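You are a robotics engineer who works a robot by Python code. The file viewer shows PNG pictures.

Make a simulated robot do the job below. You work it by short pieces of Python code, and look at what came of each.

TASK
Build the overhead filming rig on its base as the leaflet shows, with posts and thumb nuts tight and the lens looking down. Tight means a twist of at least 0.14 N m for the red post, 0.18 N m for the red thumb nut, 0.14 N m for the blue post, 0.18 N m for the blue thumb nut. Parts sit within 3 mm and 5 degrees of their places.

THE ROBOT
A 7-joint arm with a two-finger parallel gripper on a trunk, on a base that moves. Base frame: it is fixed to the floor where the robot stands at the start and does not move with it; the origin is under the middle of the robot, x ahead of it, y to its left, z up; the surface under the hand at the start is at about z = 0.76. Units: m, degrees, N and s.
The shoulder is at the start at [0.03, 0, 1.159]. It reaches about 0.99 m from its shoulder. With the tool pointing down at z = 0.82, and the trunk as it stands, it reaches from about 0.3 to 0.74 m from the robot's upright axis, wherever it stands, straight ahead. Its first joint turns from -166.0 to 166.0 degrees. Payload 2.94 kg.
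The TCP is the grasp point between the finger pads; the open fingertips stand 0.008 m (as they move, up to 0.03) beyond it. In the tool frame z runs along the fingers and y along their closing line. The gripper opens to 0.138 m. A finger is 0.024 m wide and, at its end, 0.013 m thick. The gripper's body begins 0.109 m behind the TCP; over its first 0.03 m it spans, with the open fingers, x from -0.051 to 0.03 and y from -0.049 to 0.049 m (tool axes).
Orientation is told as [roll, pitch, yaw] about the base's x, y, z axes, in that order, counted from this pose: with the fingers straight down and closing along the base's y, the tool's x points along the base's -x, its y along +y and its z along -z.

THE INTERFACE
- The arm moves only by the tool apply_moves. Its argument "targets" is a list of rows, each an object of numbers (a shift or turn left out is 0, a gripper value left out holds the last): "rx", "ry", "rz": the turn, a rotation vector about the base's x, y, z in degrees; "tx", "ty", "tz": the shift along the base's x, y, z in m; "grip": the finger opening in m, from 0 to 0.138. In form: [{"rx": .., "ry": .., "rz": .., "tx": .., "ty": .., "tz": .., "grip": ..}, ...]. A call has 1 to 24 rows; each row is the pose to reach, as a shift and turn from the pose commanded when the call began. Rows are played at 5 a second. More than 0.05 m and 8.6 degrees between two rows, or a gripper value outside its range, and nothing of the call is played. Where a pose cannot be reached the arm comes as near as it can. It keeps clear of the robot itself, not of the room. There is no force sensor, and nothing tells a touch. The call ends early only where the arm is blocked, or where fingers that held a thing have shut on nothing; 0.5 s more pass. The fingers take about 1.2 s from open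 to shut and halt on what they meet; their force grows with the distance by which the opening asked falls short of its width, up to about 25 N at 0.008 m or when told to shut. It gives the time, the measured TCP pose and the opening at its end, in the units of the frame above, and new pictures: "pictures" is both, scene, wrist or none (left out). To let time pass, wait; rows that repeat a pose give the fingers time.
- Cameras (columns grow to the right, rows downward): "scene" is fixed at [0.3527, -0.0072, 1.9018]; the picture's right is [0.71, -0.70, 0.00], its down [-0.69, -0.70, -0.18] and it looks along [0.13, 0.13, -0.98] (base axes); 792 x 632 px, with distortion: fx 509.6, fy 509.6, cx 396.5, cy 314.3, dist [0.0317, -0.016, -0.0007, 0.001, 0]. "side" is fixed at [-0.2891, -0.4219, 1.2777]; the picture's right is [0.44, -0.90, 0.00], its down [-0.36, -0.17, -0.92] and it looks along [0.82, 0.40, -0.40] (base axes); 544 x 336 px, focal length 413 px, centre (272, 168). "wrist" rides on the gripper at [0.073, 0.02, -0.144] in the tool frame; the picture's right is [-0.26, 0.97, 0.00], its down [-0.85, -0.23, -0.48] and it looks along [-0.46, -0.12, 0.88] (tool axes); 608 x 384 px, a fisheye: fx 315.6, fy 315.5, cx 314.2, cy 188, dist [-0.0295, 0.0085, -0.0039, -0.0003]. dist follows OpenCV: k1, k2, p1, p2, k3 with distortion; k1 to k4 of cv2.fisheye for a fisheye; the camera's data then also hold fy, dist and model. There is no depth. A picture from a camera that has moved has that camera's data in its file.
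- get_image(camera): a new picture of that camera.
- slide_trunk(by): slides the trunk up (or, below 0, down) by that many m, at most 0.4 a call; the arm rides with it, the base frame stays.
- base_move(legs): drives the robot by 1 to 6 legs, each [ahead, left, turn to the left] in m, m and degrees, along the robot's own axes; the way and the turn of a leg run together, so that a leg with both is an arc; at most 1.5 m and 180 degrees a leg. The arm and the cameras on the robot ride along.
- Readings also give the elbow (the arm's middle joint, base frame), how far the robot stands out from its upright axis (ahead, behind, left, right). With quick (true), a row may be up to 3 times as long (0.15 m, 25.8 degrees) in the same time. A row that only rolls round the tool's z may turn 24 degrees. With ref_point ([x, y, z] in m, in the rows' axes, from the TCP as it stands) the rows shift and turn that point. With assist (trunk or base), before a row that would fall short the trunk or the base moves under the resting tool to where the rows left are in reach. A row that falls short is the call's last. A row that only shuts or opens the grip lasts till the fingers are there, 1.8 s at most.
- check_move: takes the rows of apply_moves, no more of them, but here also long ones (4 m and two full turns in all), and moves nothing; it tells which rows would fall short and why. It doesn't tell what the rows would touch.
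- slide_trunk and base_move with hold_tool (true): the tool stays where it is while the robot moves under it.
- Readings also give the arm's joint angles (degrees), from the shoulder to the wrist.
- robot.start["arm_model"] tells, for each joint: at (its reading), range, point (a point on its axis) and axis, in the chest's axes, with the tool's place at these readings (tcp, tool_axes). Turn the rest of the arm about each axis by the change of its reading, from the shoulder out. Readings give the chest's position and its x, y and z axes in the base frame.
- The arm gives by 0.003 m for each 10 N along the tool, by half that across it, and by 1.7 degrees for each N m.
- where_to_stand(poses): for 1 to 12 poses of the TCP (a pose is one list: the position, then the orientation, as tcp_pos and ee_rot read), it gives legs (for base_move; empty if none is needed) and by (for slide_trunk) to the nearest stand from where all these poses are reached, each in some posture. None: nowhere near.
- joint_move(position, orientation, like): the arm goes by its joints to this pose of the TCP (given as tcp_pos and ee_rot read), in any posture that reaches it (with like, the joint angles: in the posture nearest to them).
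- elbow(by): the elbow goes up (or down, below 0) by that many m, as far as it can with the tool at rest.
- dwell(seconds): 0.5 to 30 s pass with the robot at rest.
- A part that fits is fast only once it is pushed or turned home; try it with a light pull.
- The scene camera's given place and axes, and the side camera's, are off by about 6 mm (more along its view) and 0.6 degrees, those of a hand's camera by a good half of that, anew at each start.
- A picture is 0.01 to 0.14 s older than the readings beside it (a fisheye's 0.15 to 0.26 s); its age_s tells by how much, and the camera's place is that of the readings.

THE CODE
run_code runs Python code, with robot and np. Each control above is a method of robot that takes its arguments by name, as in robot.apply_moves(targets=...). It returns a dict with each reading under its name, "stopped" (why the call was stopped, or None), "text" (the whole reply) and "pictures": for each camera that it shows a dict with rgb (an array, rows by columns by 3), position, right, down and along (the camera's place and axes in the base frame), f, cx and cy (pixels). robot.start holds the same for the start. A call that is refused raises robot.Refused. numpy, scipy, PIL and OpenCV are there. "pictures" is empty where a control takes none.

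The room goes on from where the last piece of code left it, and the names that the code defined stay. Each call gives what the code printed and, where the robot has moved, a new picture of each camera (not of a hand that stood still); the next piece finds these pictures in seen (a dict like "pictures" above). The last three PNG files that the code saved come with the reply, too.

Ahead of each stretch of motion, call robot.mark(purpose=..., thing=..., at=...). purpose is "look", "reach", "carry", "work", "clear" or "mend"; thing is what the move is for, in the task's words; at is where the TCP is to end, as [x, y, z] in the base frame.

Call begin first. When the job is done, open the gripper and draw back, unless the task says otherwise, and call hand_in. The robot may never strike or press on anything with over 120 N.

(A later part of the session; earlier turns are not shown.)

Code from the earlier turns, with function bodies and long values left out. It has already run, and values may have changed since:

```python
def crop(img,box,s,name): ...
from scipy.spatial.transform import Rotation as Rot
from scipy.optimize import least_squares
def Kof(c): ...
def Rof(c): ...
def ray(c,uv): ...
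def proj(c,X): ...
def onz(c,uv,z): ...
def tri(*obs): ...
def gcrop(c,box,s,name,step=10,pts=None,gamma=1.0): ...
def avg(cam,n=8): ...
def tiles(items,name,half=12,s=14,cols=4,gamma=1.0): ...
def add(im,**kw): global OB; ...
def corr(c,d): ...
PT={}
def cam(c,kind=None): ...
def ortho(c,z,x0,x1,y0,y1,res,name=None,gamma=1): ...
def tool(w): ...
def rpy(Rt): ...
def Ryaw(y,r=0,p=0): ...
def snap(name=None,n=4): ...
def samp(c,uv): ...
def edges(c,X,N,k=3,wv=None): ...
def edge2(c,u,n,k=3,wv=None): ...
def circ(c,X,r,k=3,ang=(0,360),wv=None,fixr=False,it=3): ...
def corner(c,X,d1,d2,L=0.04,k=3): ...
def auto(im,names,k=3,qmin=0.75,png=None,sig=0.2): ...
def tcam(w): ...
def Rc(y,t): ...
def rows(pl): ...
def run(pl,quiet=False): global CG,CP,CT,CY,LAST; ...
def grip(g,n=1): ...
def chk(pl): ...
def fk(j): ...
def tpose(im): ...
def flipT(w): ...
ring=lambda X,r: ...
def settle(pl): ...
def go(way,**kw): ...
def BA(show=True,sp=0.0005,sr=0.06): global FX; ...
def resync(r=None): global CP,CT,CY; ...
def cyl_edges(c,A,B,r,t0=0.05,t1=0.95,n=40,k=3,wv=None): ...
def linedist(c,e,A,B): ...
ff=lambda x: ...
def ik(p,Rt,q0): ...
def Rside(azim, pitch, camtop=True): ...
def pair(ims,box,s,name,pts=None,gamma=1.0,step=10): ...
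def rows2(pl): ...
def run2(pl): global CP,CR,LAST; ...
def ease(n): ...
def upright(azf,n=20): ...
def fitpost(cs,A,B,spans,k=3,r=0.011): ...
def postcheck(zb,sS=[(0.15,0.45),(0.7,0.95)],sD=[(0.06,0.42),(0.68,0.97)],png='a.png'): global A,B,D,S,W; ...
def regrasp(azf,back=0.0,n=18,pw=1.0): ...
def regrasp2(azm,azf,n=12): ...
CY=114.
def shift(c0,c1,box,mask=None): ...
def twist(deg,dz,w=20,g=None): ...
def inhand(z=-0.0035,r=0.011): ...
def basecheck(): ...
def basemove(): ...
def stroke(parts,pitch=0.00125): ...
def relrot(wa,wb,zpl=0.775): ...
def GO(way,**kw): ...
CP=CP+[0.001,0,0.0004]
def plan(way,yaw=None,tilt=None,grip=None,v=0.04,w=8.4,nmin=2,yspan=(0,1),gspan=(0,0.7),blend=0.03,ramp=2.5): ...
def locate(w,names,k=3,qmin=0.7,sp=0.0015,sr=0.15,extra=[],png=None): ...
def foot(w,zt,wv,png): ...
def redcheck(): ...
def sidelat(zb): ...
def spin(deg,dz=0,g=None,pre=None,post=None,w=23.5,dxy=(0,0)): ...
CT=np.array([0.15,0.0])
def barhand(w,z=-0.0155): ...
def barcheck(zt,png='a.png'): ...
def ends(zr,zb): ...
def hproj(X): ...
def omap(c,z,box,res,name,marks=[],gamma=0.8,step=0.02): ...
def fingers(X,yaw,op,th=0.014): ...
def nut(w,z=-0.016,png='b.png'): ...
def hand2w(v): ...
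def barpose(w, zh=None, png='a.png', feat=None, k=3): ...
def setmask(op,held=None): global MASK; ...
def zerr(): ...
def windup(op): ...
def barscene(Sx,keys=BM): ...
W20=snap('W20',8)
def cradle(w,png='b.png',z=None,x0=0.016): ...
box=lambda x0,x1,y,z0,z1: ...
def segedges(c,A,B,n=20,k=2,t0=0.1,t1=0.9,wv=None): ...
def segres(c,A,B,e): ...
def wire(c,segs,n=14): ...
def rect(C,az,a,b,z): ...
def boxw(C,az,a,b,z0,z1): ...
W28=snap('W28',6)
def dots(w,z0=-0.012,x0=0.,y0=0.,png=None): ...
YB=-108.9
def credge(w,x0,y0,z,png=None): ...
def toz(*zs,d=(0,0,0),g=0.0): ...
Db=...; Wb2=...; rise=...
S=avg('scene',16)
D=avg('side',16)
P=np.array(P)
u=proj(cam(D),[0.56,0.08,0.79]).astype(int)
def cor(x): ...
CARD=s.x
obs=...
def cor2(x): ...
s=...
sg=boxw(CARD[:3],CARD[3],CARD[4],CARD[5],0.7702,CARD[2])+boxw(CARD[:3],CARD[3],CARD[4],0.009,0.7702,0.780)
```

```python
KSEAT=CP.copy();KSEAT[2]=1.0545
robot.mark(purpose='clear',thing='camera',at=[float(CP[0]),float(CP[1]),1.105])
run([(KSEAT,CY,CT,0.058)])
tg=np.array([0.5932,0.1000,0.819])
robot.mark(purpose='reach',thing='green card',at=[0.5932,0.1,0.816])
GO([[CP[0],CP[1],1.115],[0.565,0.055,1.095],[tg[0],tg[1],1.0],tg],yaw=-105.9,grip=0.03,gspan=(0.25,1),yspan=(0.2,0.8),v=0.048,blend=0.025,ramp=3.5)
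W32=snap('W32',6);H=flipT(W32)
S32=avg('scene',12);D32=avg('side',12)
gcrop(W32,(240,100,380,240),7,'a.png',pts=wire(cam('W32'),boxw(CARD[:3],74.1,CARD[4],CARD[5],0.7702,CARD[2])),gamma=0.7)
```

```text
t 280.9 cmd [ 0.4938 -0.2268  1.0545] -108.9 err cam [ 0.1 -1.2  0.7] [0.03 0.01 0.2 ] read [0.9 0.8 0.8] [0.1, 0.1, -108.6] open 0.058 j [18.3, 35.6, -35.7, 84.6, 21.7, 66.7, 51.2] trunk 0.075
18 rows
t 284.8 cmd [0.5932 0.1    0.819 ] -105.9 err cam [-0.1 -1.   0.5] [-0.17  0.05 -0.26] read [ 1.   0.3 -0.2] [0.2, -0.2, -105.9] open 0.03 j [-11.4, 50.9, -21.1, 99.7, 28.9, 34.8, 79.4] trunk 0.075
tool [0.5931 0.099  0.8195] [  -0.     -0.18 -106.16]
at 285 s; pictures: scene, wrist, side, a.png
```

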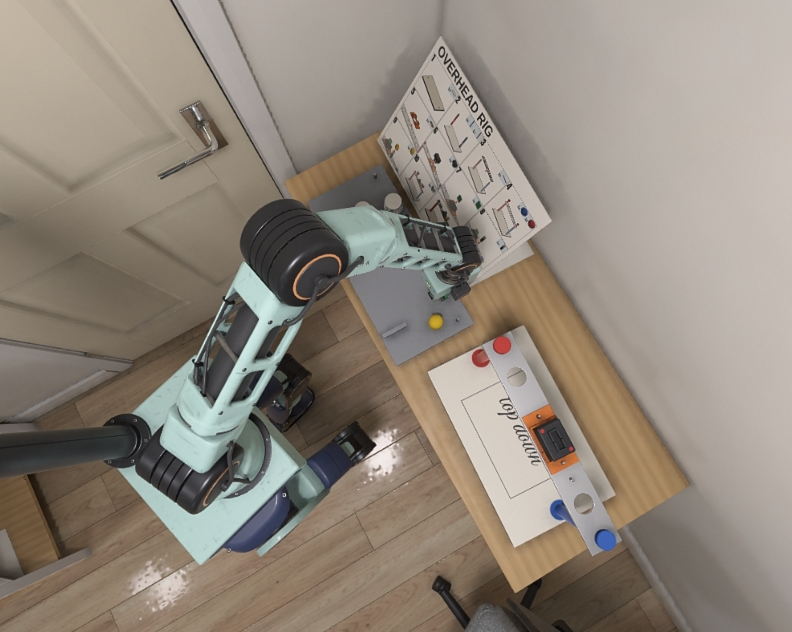

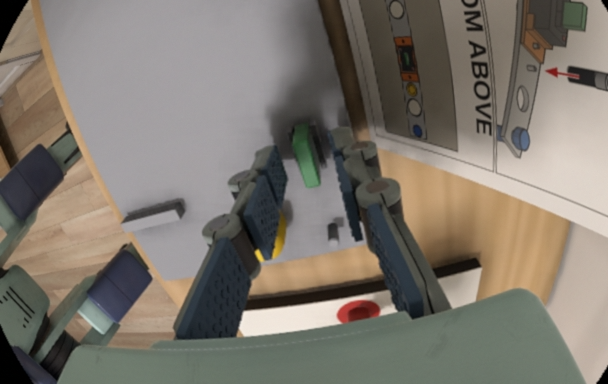

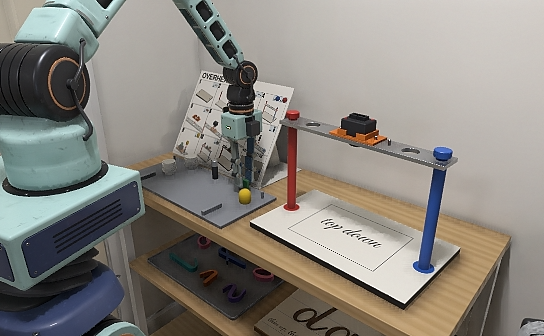

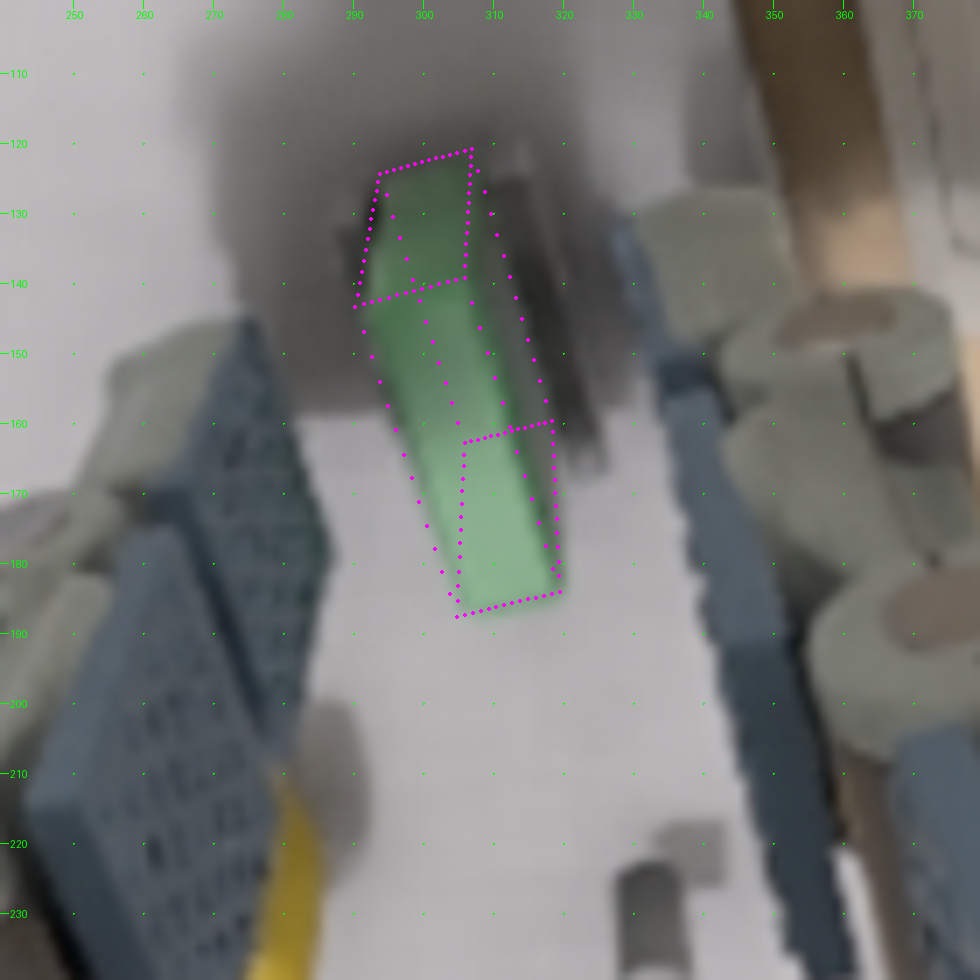

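```python
t=CP+hand2w([-0.0006,0,0]);t[2]=0.816
run([(t,CY,CT,0.018),(t,CY,CT,0.0)])
Wa=avg('wrist',4)
robot.mark(purpose='carry',thing='green card',at=[0.4937,-0.227,1.089])
run([(t+[0,0,dz],CY,CT,0.0) for dz in(0.004,0.014,0.026,0.030)])
W33=snap('W33',8);H=flipT(W33);print(shift(Wa,W33,(296,150,312,185)))
gcrop(W33,(265,105,355,205),10,'a.png',pts=wire(H,boxw([0,0.00015],0,.014,.004,-0.046,-0.012)),gamma=0.7)
gcrop(W33,(265,105,355,205),10,'b.png',step=5,gamma=0.7)
```

```text
t 285.5 cmd [0.5934 0.1006 0.816 ] -105.9 err cam [-0.7 -1.1  1.1] [-0.18 -0.01 -0.16] read [0.3 0.1 0. ] [0.2, -0.2, -105.9] open 0.0089 j [-11.3, 51.2, -20.8, 99.8, 29.0, 34.4, 79.3] trunk 0.075
t 286.7 cmd [0.5934 0.1006 0.846 ] -105.9 err cam [-1.7 -0.8  1.8] [-0.2   0.04 -0.17] read [ 0.7  0.5 -0.7] [0.2, -0.2, -105.9] open 0.0089 j [-12.6, 47.7, -22.6, 100.6, 27.7, 37.3, 80.3] trunk 0.075
tool [0.5916 0.0998 0.8478] [   0.02   -0.2  -106.07]
(array([-0.2162,  4.8773]), np.float64(11.775346439068738))
at 287 s; pictures: scene, wrist, side, a.png, b.png
```

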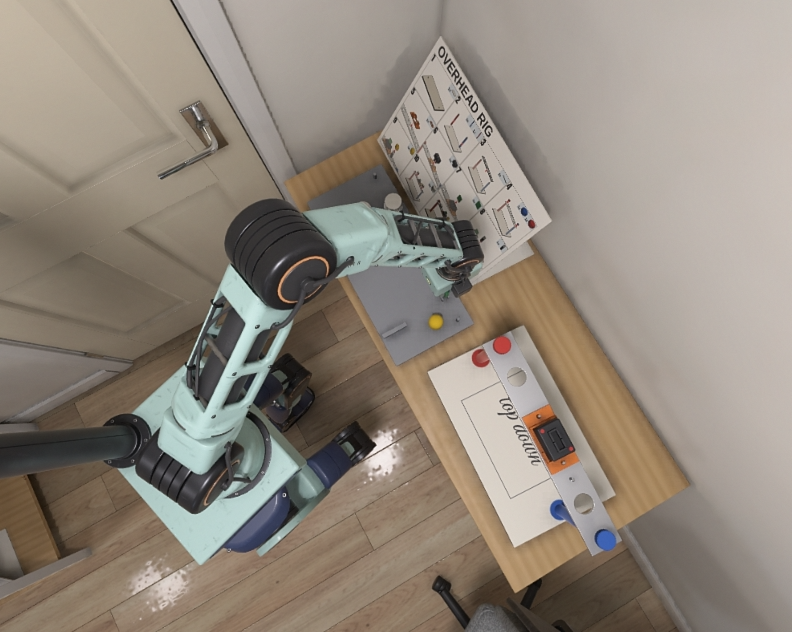

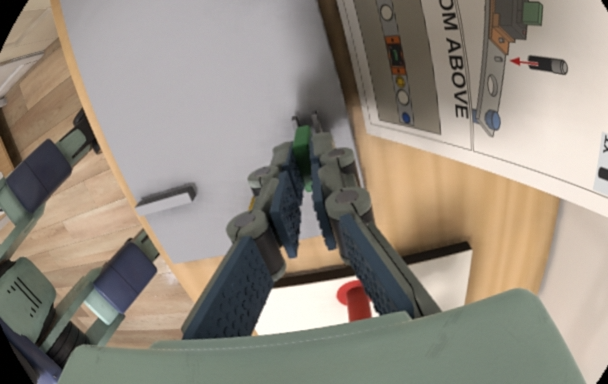

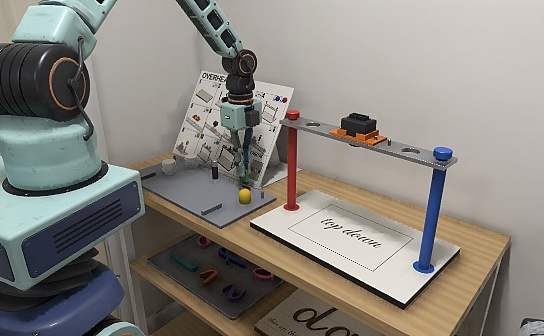

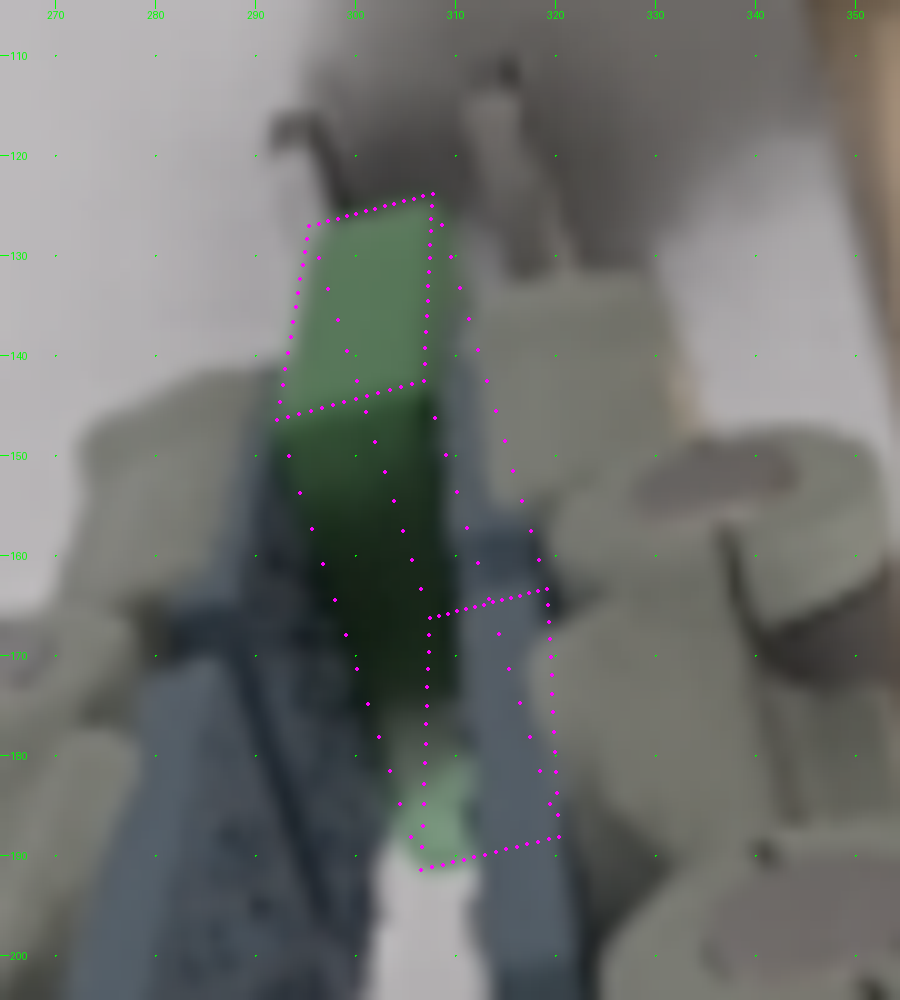

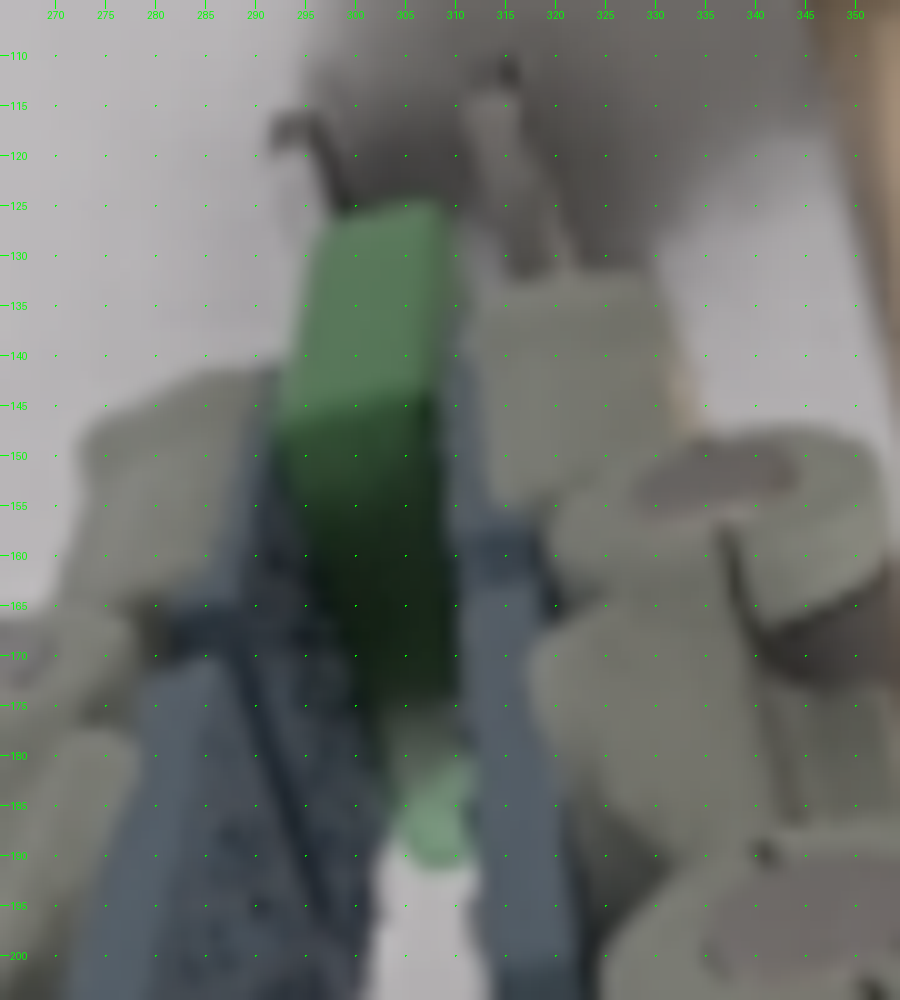

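```python
CH=np.array([0.0001,0.0003,-0.046])
t=KSEAT+Rot.from_euler('z',YB,degrees=True).apply([0.0000,-0.0002,0]);t[2]=1.100
GO([[CP[0],CP[1],1.02],[0.565,0.04,1.125],[t[0],t[1],1.125],t],yaw=YB+0.15,grip=0.0,gspan=(0,1),yspan=(0.15,0.82),v=0.042,ramp=4.5,blend=0.04)
W34=snap('W34',8);H=flipT(W34)
C=np.array([0,0,-0.0565])
gcrop(W34,(245,80,375,205),8,'a.png',pts=wire(H,rect(C,0,.028,.020,C[2])+rect(C,0,.0148,.005,C[2]+.0072)+rect(C,0,.0178,.008,C[2]+.0072)),gamma=0.55)
gcrop(W34,(245,80,375,205),8,'b.png',gamma=0.55)
D=avg('side',8);gcrop(D,(330,85,390,135),18,'c.png',step=5,gamma=0.5)
```

```text
20 rows
t 290.9 cmd [ 0.4936 -0.2267  1.1   ] -108.8 err cam [-0.9  0.4  1. ] [-0.12  0.17  0.22] read [0.3 0.6 0.3] [-0.1, -0.2, -108.4] open 0.0089 j [17.8, 33.3, -37.1, 80.6, 20.1, 72.8, 52.2] trunk 0.075
tool [ 0.4927 -0.2263  1.101 ] [  -0.12   -0.17 -108.53]
at 291 s; pictures: scene, wrist, side, a.png, b.png, c.png
```

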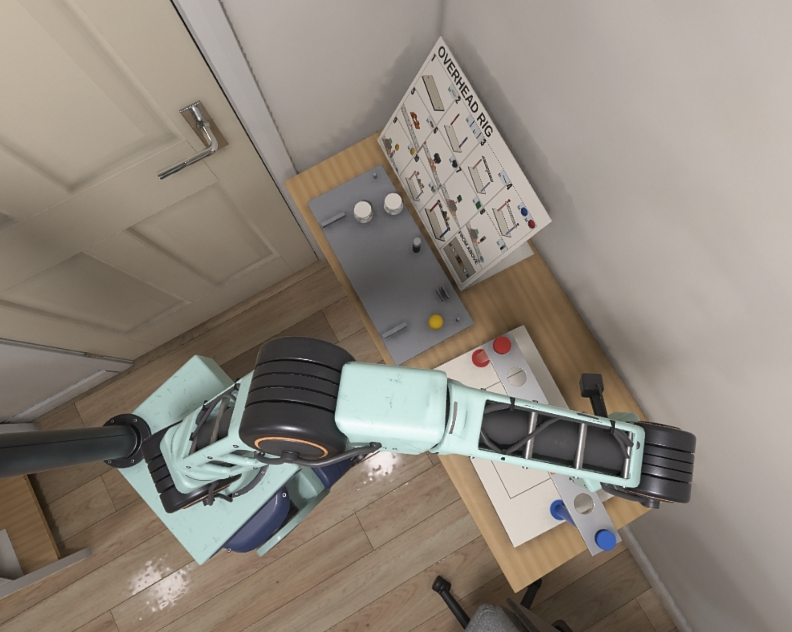

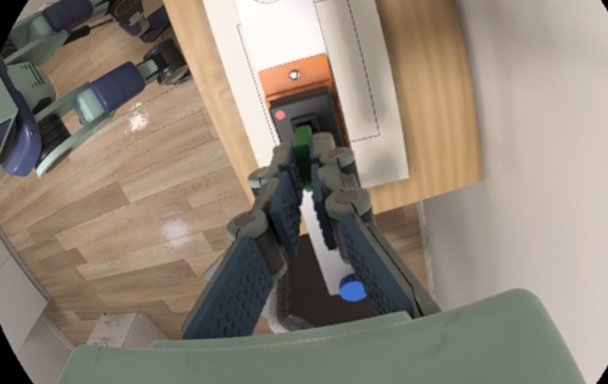

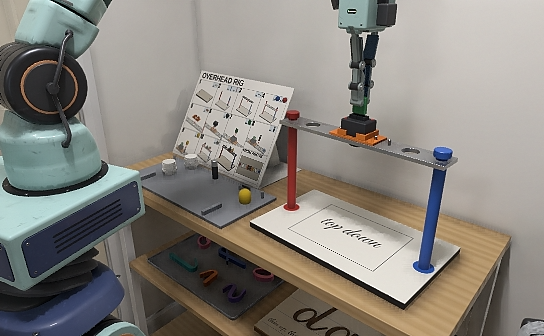

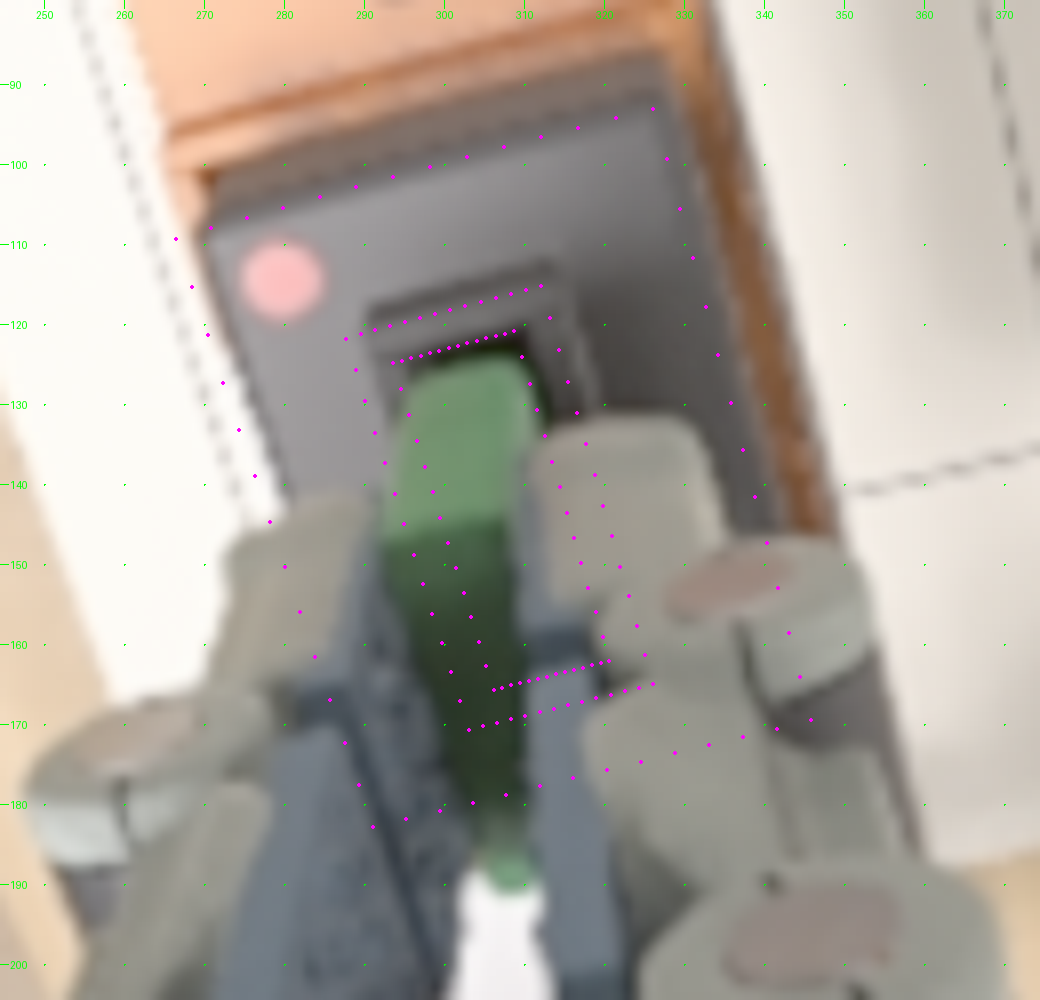

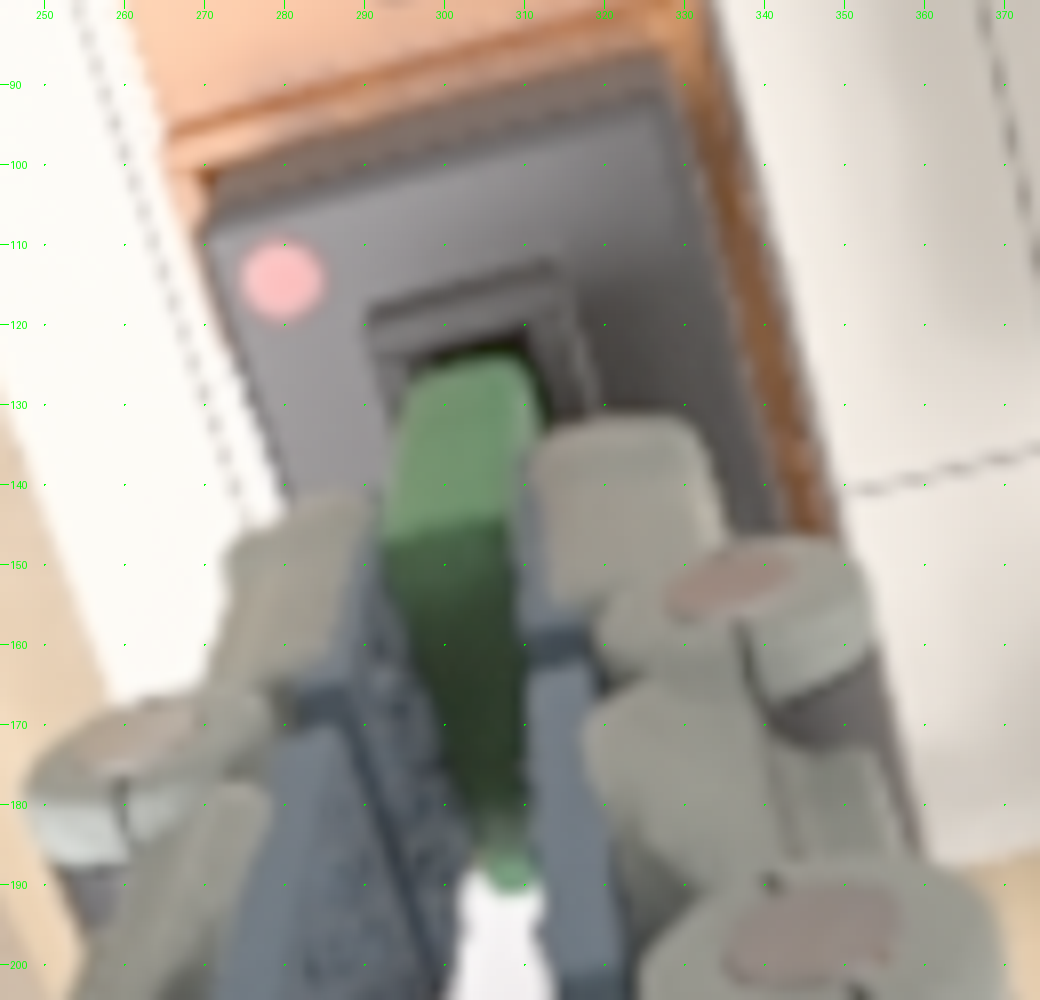

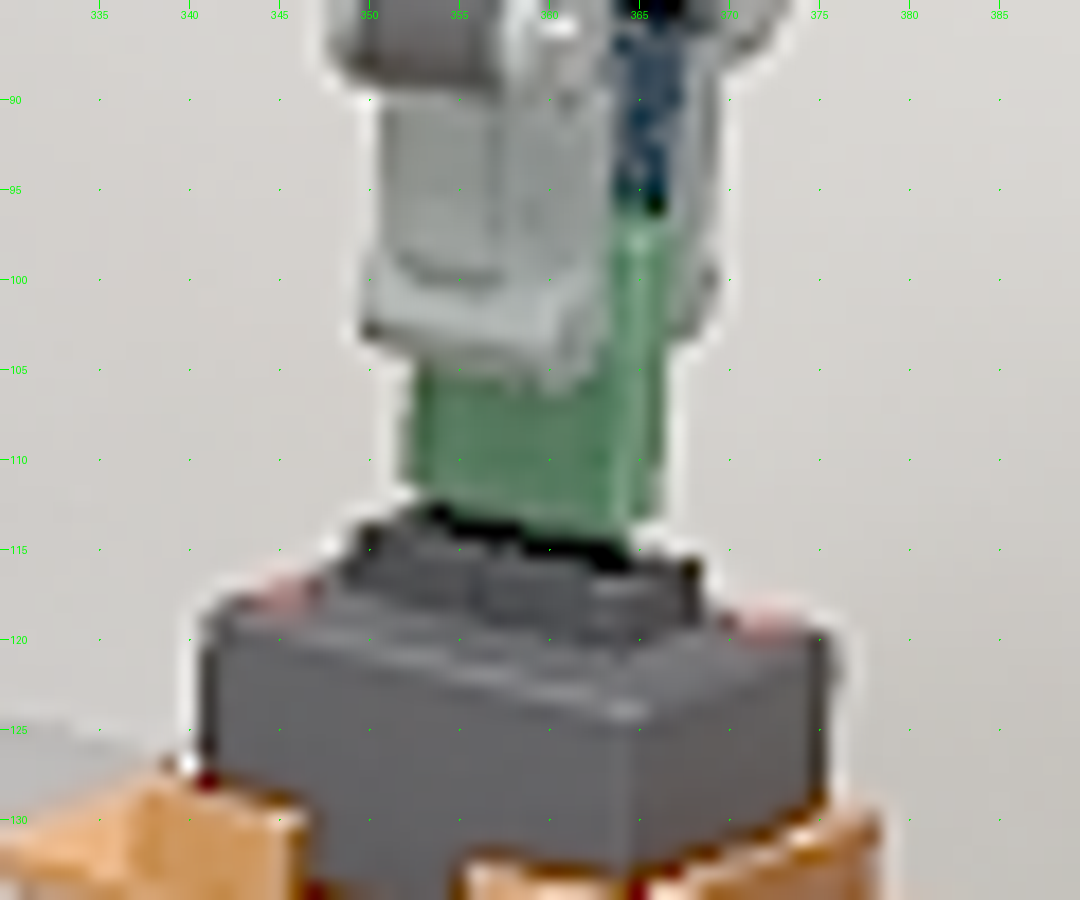

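```python
f=circ(H,[-0.022,-0.013,-0.057],0.003,4,wv=(-1,0.3,0.3));d=f['X']+[0.022,0.014,0]-CH;print(d*1000,f['q'])
assert np.abs(d[:2]).max()<0.002
e=toz(1.0985,1.0932,1.093,d=(d[0],d[1],0))
W35=avg('wrist',8);H=flipT(W35);D35=avg('side',8)
f=circ(H,[-0.022,-0.014,-0.0495-e],0.003,4,wv=(-1,0.3,0.3));print((f['X']+[0.022,0.014,0]-CH)*1000,f['q'])
print('went down',shift(D,D35,(345,45,380,100))[0]/0.487)
gcrop(W35,(245,80,375,205),8,'b.png',gamma=0.55)
gcrop(D35,(330,85,390,135),18,'c.png',step=5,gamma=0.5)
```

```text
[ -0.1521   0.9064 -11.    ] 1.0
t 291.7 cmd [ 0.4945 -0.2269  1.093 ] -108.8 err cam [-0.4 -2.1  2.1] [-0.11  0.14  0.28] read [1.  0.3 1. ] [-0.1, -0.2, -108.5] open 0.0089 j [17.8, 33.8, -36.9, 80.8, 20.3, 72.1, 52.2] trunk 0.075
  zerr 1.6  actual z 1.0946
[ 0.2487 -0.4485 -5.0616] 1.0
went down [0.1212 6.3667]
at 292 s; pictures: scene, wrist, side, b.png, c.png
```

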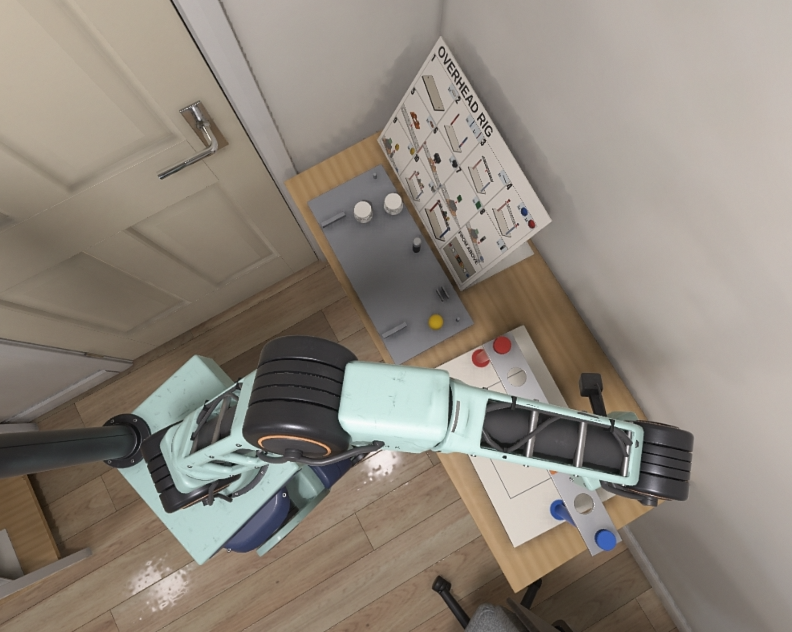

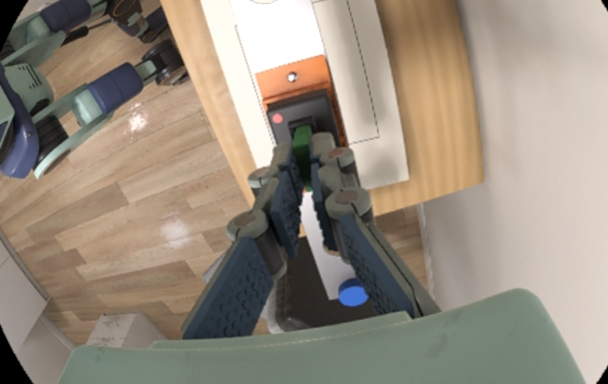

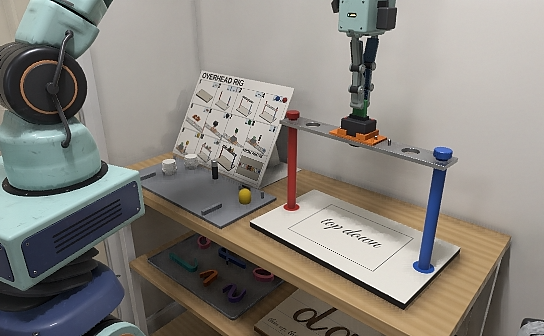

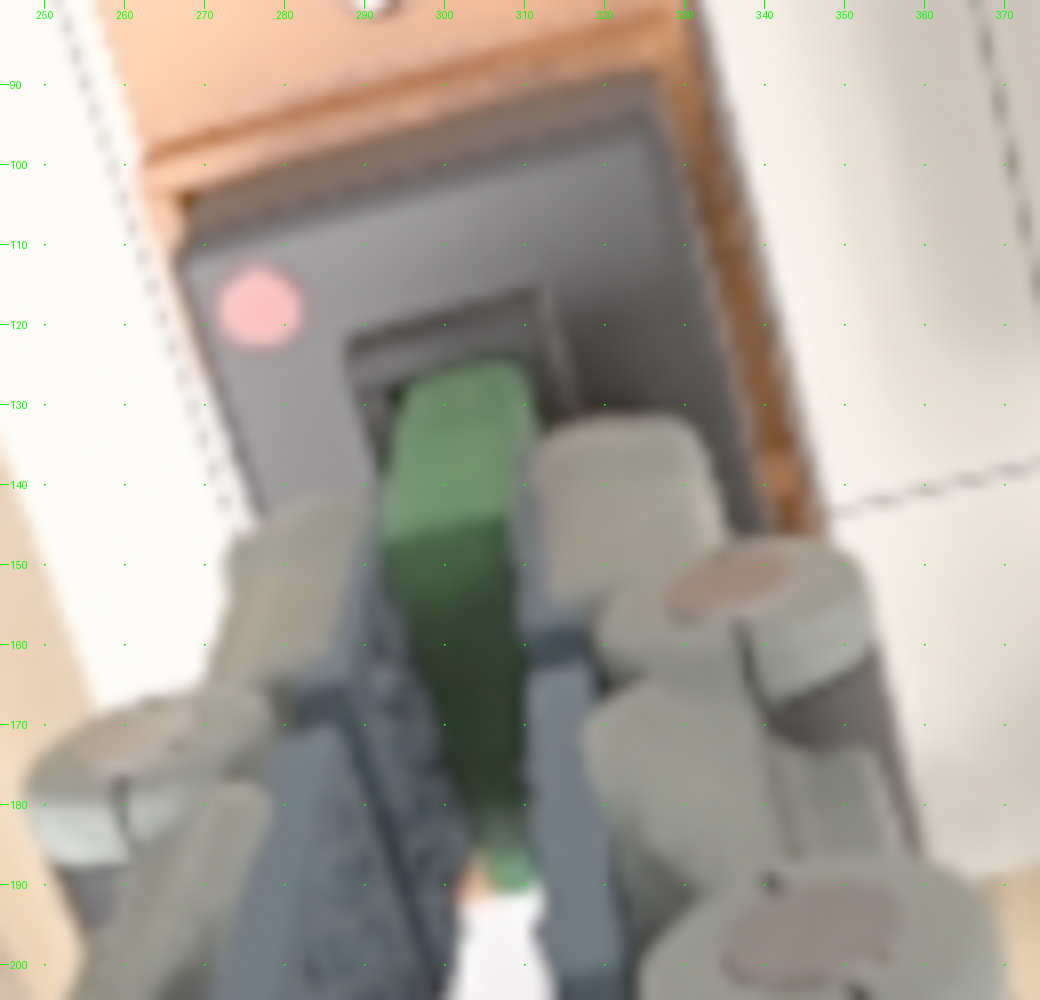

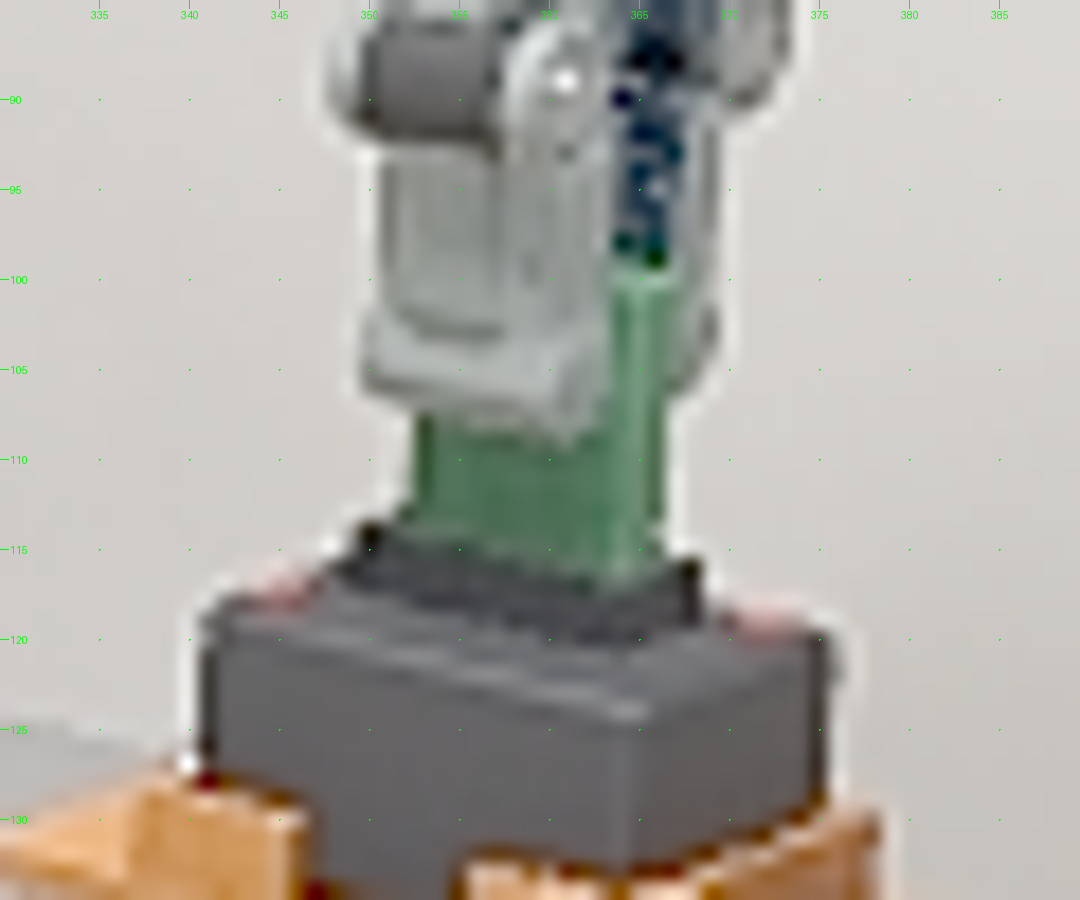

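```python
robot.mark(purpose='work',thing='green card',at=[float(CP[0]),float(CP[1]),1.089])
e=toz(1.091,1.0882,1.088,d=(0.0001,-0.0004,0))
W36=avg('wrist',8);H=flipT(W36);D36=avg('side',8)
def dz(d0,d1,box,X):
    s=shift(d0,d1,box)[0];c=cam(d0);v=(proj(c,np.array(X)+[0,0,0.001])-proj(c,X));return round(float(s[1]/v[1]),2)
print('moved',dz(D35,D36,(345,60,380,105),CP),dz(D,D35,(345,60,380,105),CP))
gcrop(W36,(245,80,375,205),8,'b.png',gamma=0.55)
gcrop(D36,(330,85,390,135),18,'c.png',step=5,gamma=0.5)
```

```text
t 292.5 cmd [ 0.4941 -0.2268  1.088 ] -108.8 err cam [-0.1 -1.   3.5] [-0.1   0.05  0.28] read [ 0.9 -0.2  2.9] [0.0, -0.1, -108.4] open 0.0089 j [18.0, 33.9, -36.8, 81.3, 20.5, 71.6, 51.9] trunk 0.075
  zerr 3.2  actual z 1.0912
moved -3.25 -6.0
at 293 s; pictures: scene, wrist, side, b.png, c.png
```

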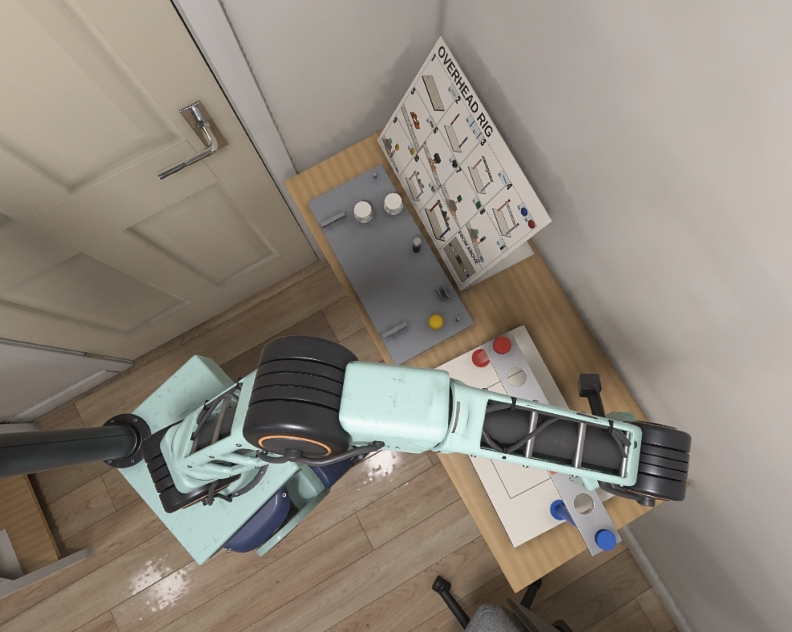

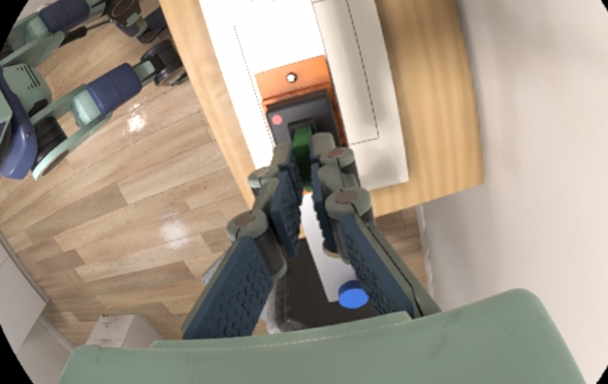

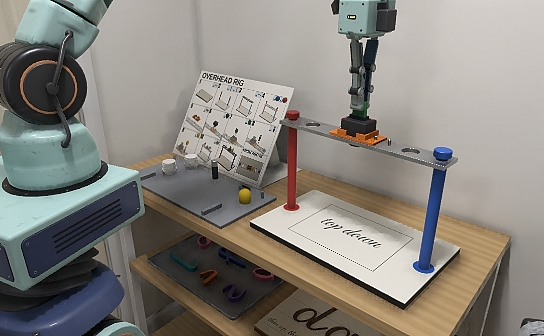

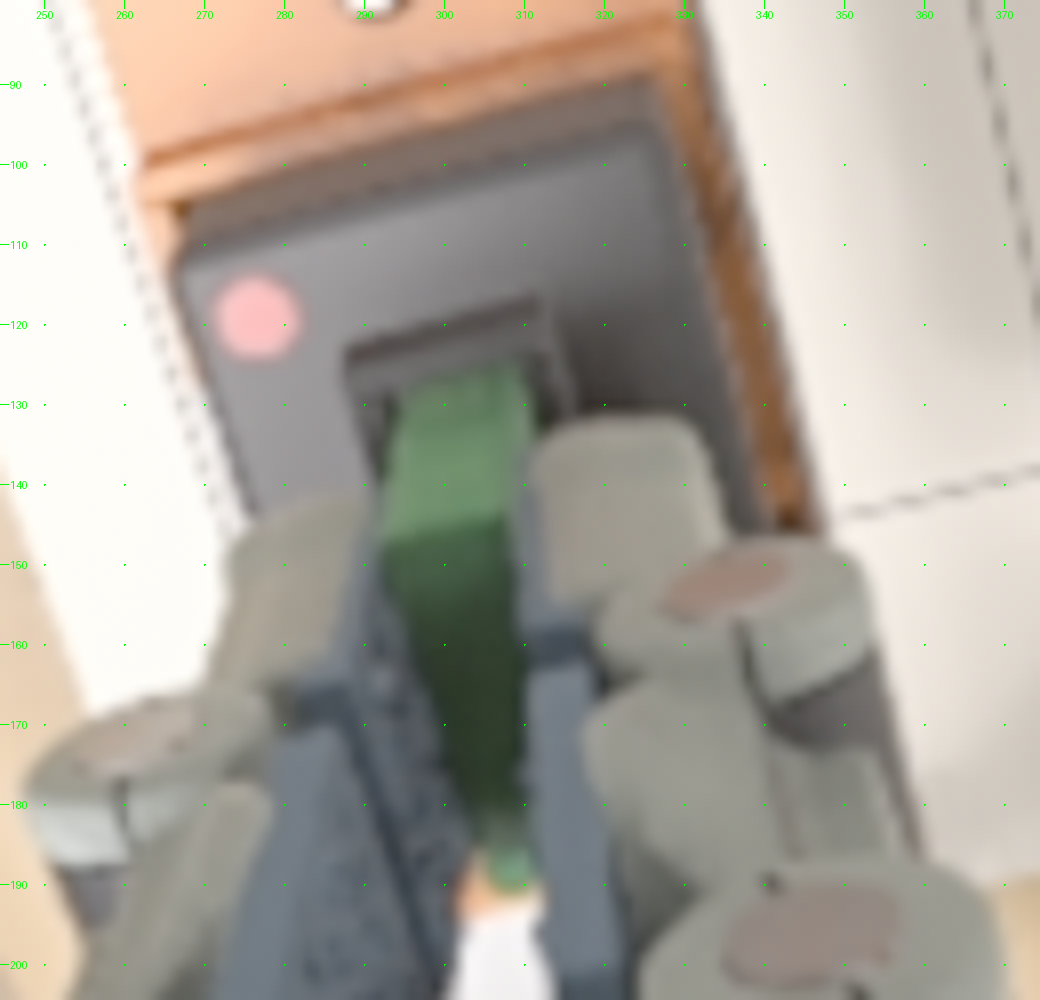

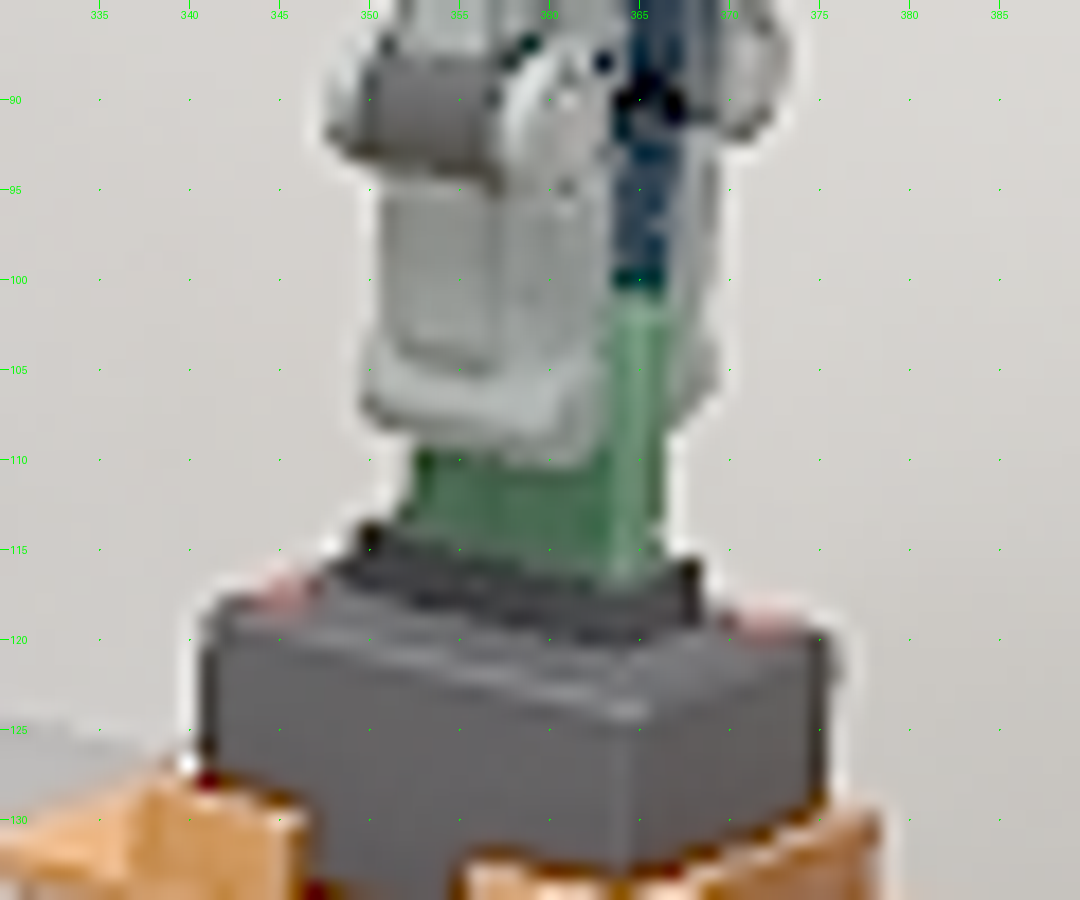

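```python
e=toz(1.0852,1.085);D37=avg('side',8);m=dz(D36,D37,(345,60,380,105),CP);print('moved',m)
e=toz(1.0827,1.0825);D38=avg('side',8);m=dz(D37,D38,(345,60,380,105),CP);print('moved',m)
W38=avg('wrist',8)
gcrop(W38,(245,80,375,205),8,'b.png',gamma=0.55)
gcrop(D38,(330,85,390,135),18,'c.png',step=5,gamma=0.5)
```

```text
t 293.1 cmd [ 0.4941 -0.2268  1.085 ] -108.8 err cam [ 0.9 -1.6  4.3] [-0.2  -0.19  0.16] read [1.7 0.7 4. ] [0.2, -0.1, -108.5] open 0.0089 j [18.0, 33.9, -36.7, 81.6, 20.7, 71.1, 51.9] trunk 0.075
  zerr 4.1  actual z 1.0891
moved -2.59
t 293.6 cmd [ 0.4941 -0.2268  1.0825] -108.8 err cam [ 0.7 -1.6  6.7] [-0.25 -0.36 -0.  ] read [1.6 0.7 6.4] [0.4, -0.1, -108.8] open 0.0089 j [18.0, 33.9, -36.7, 81.8, 20.8, 70.9, 52.0] trunk 0.075
  zerr 6.6  actual z 1.0891
moved -0.31
at 294 s; pictures: scene, wrist, side, b.png, c.png
```

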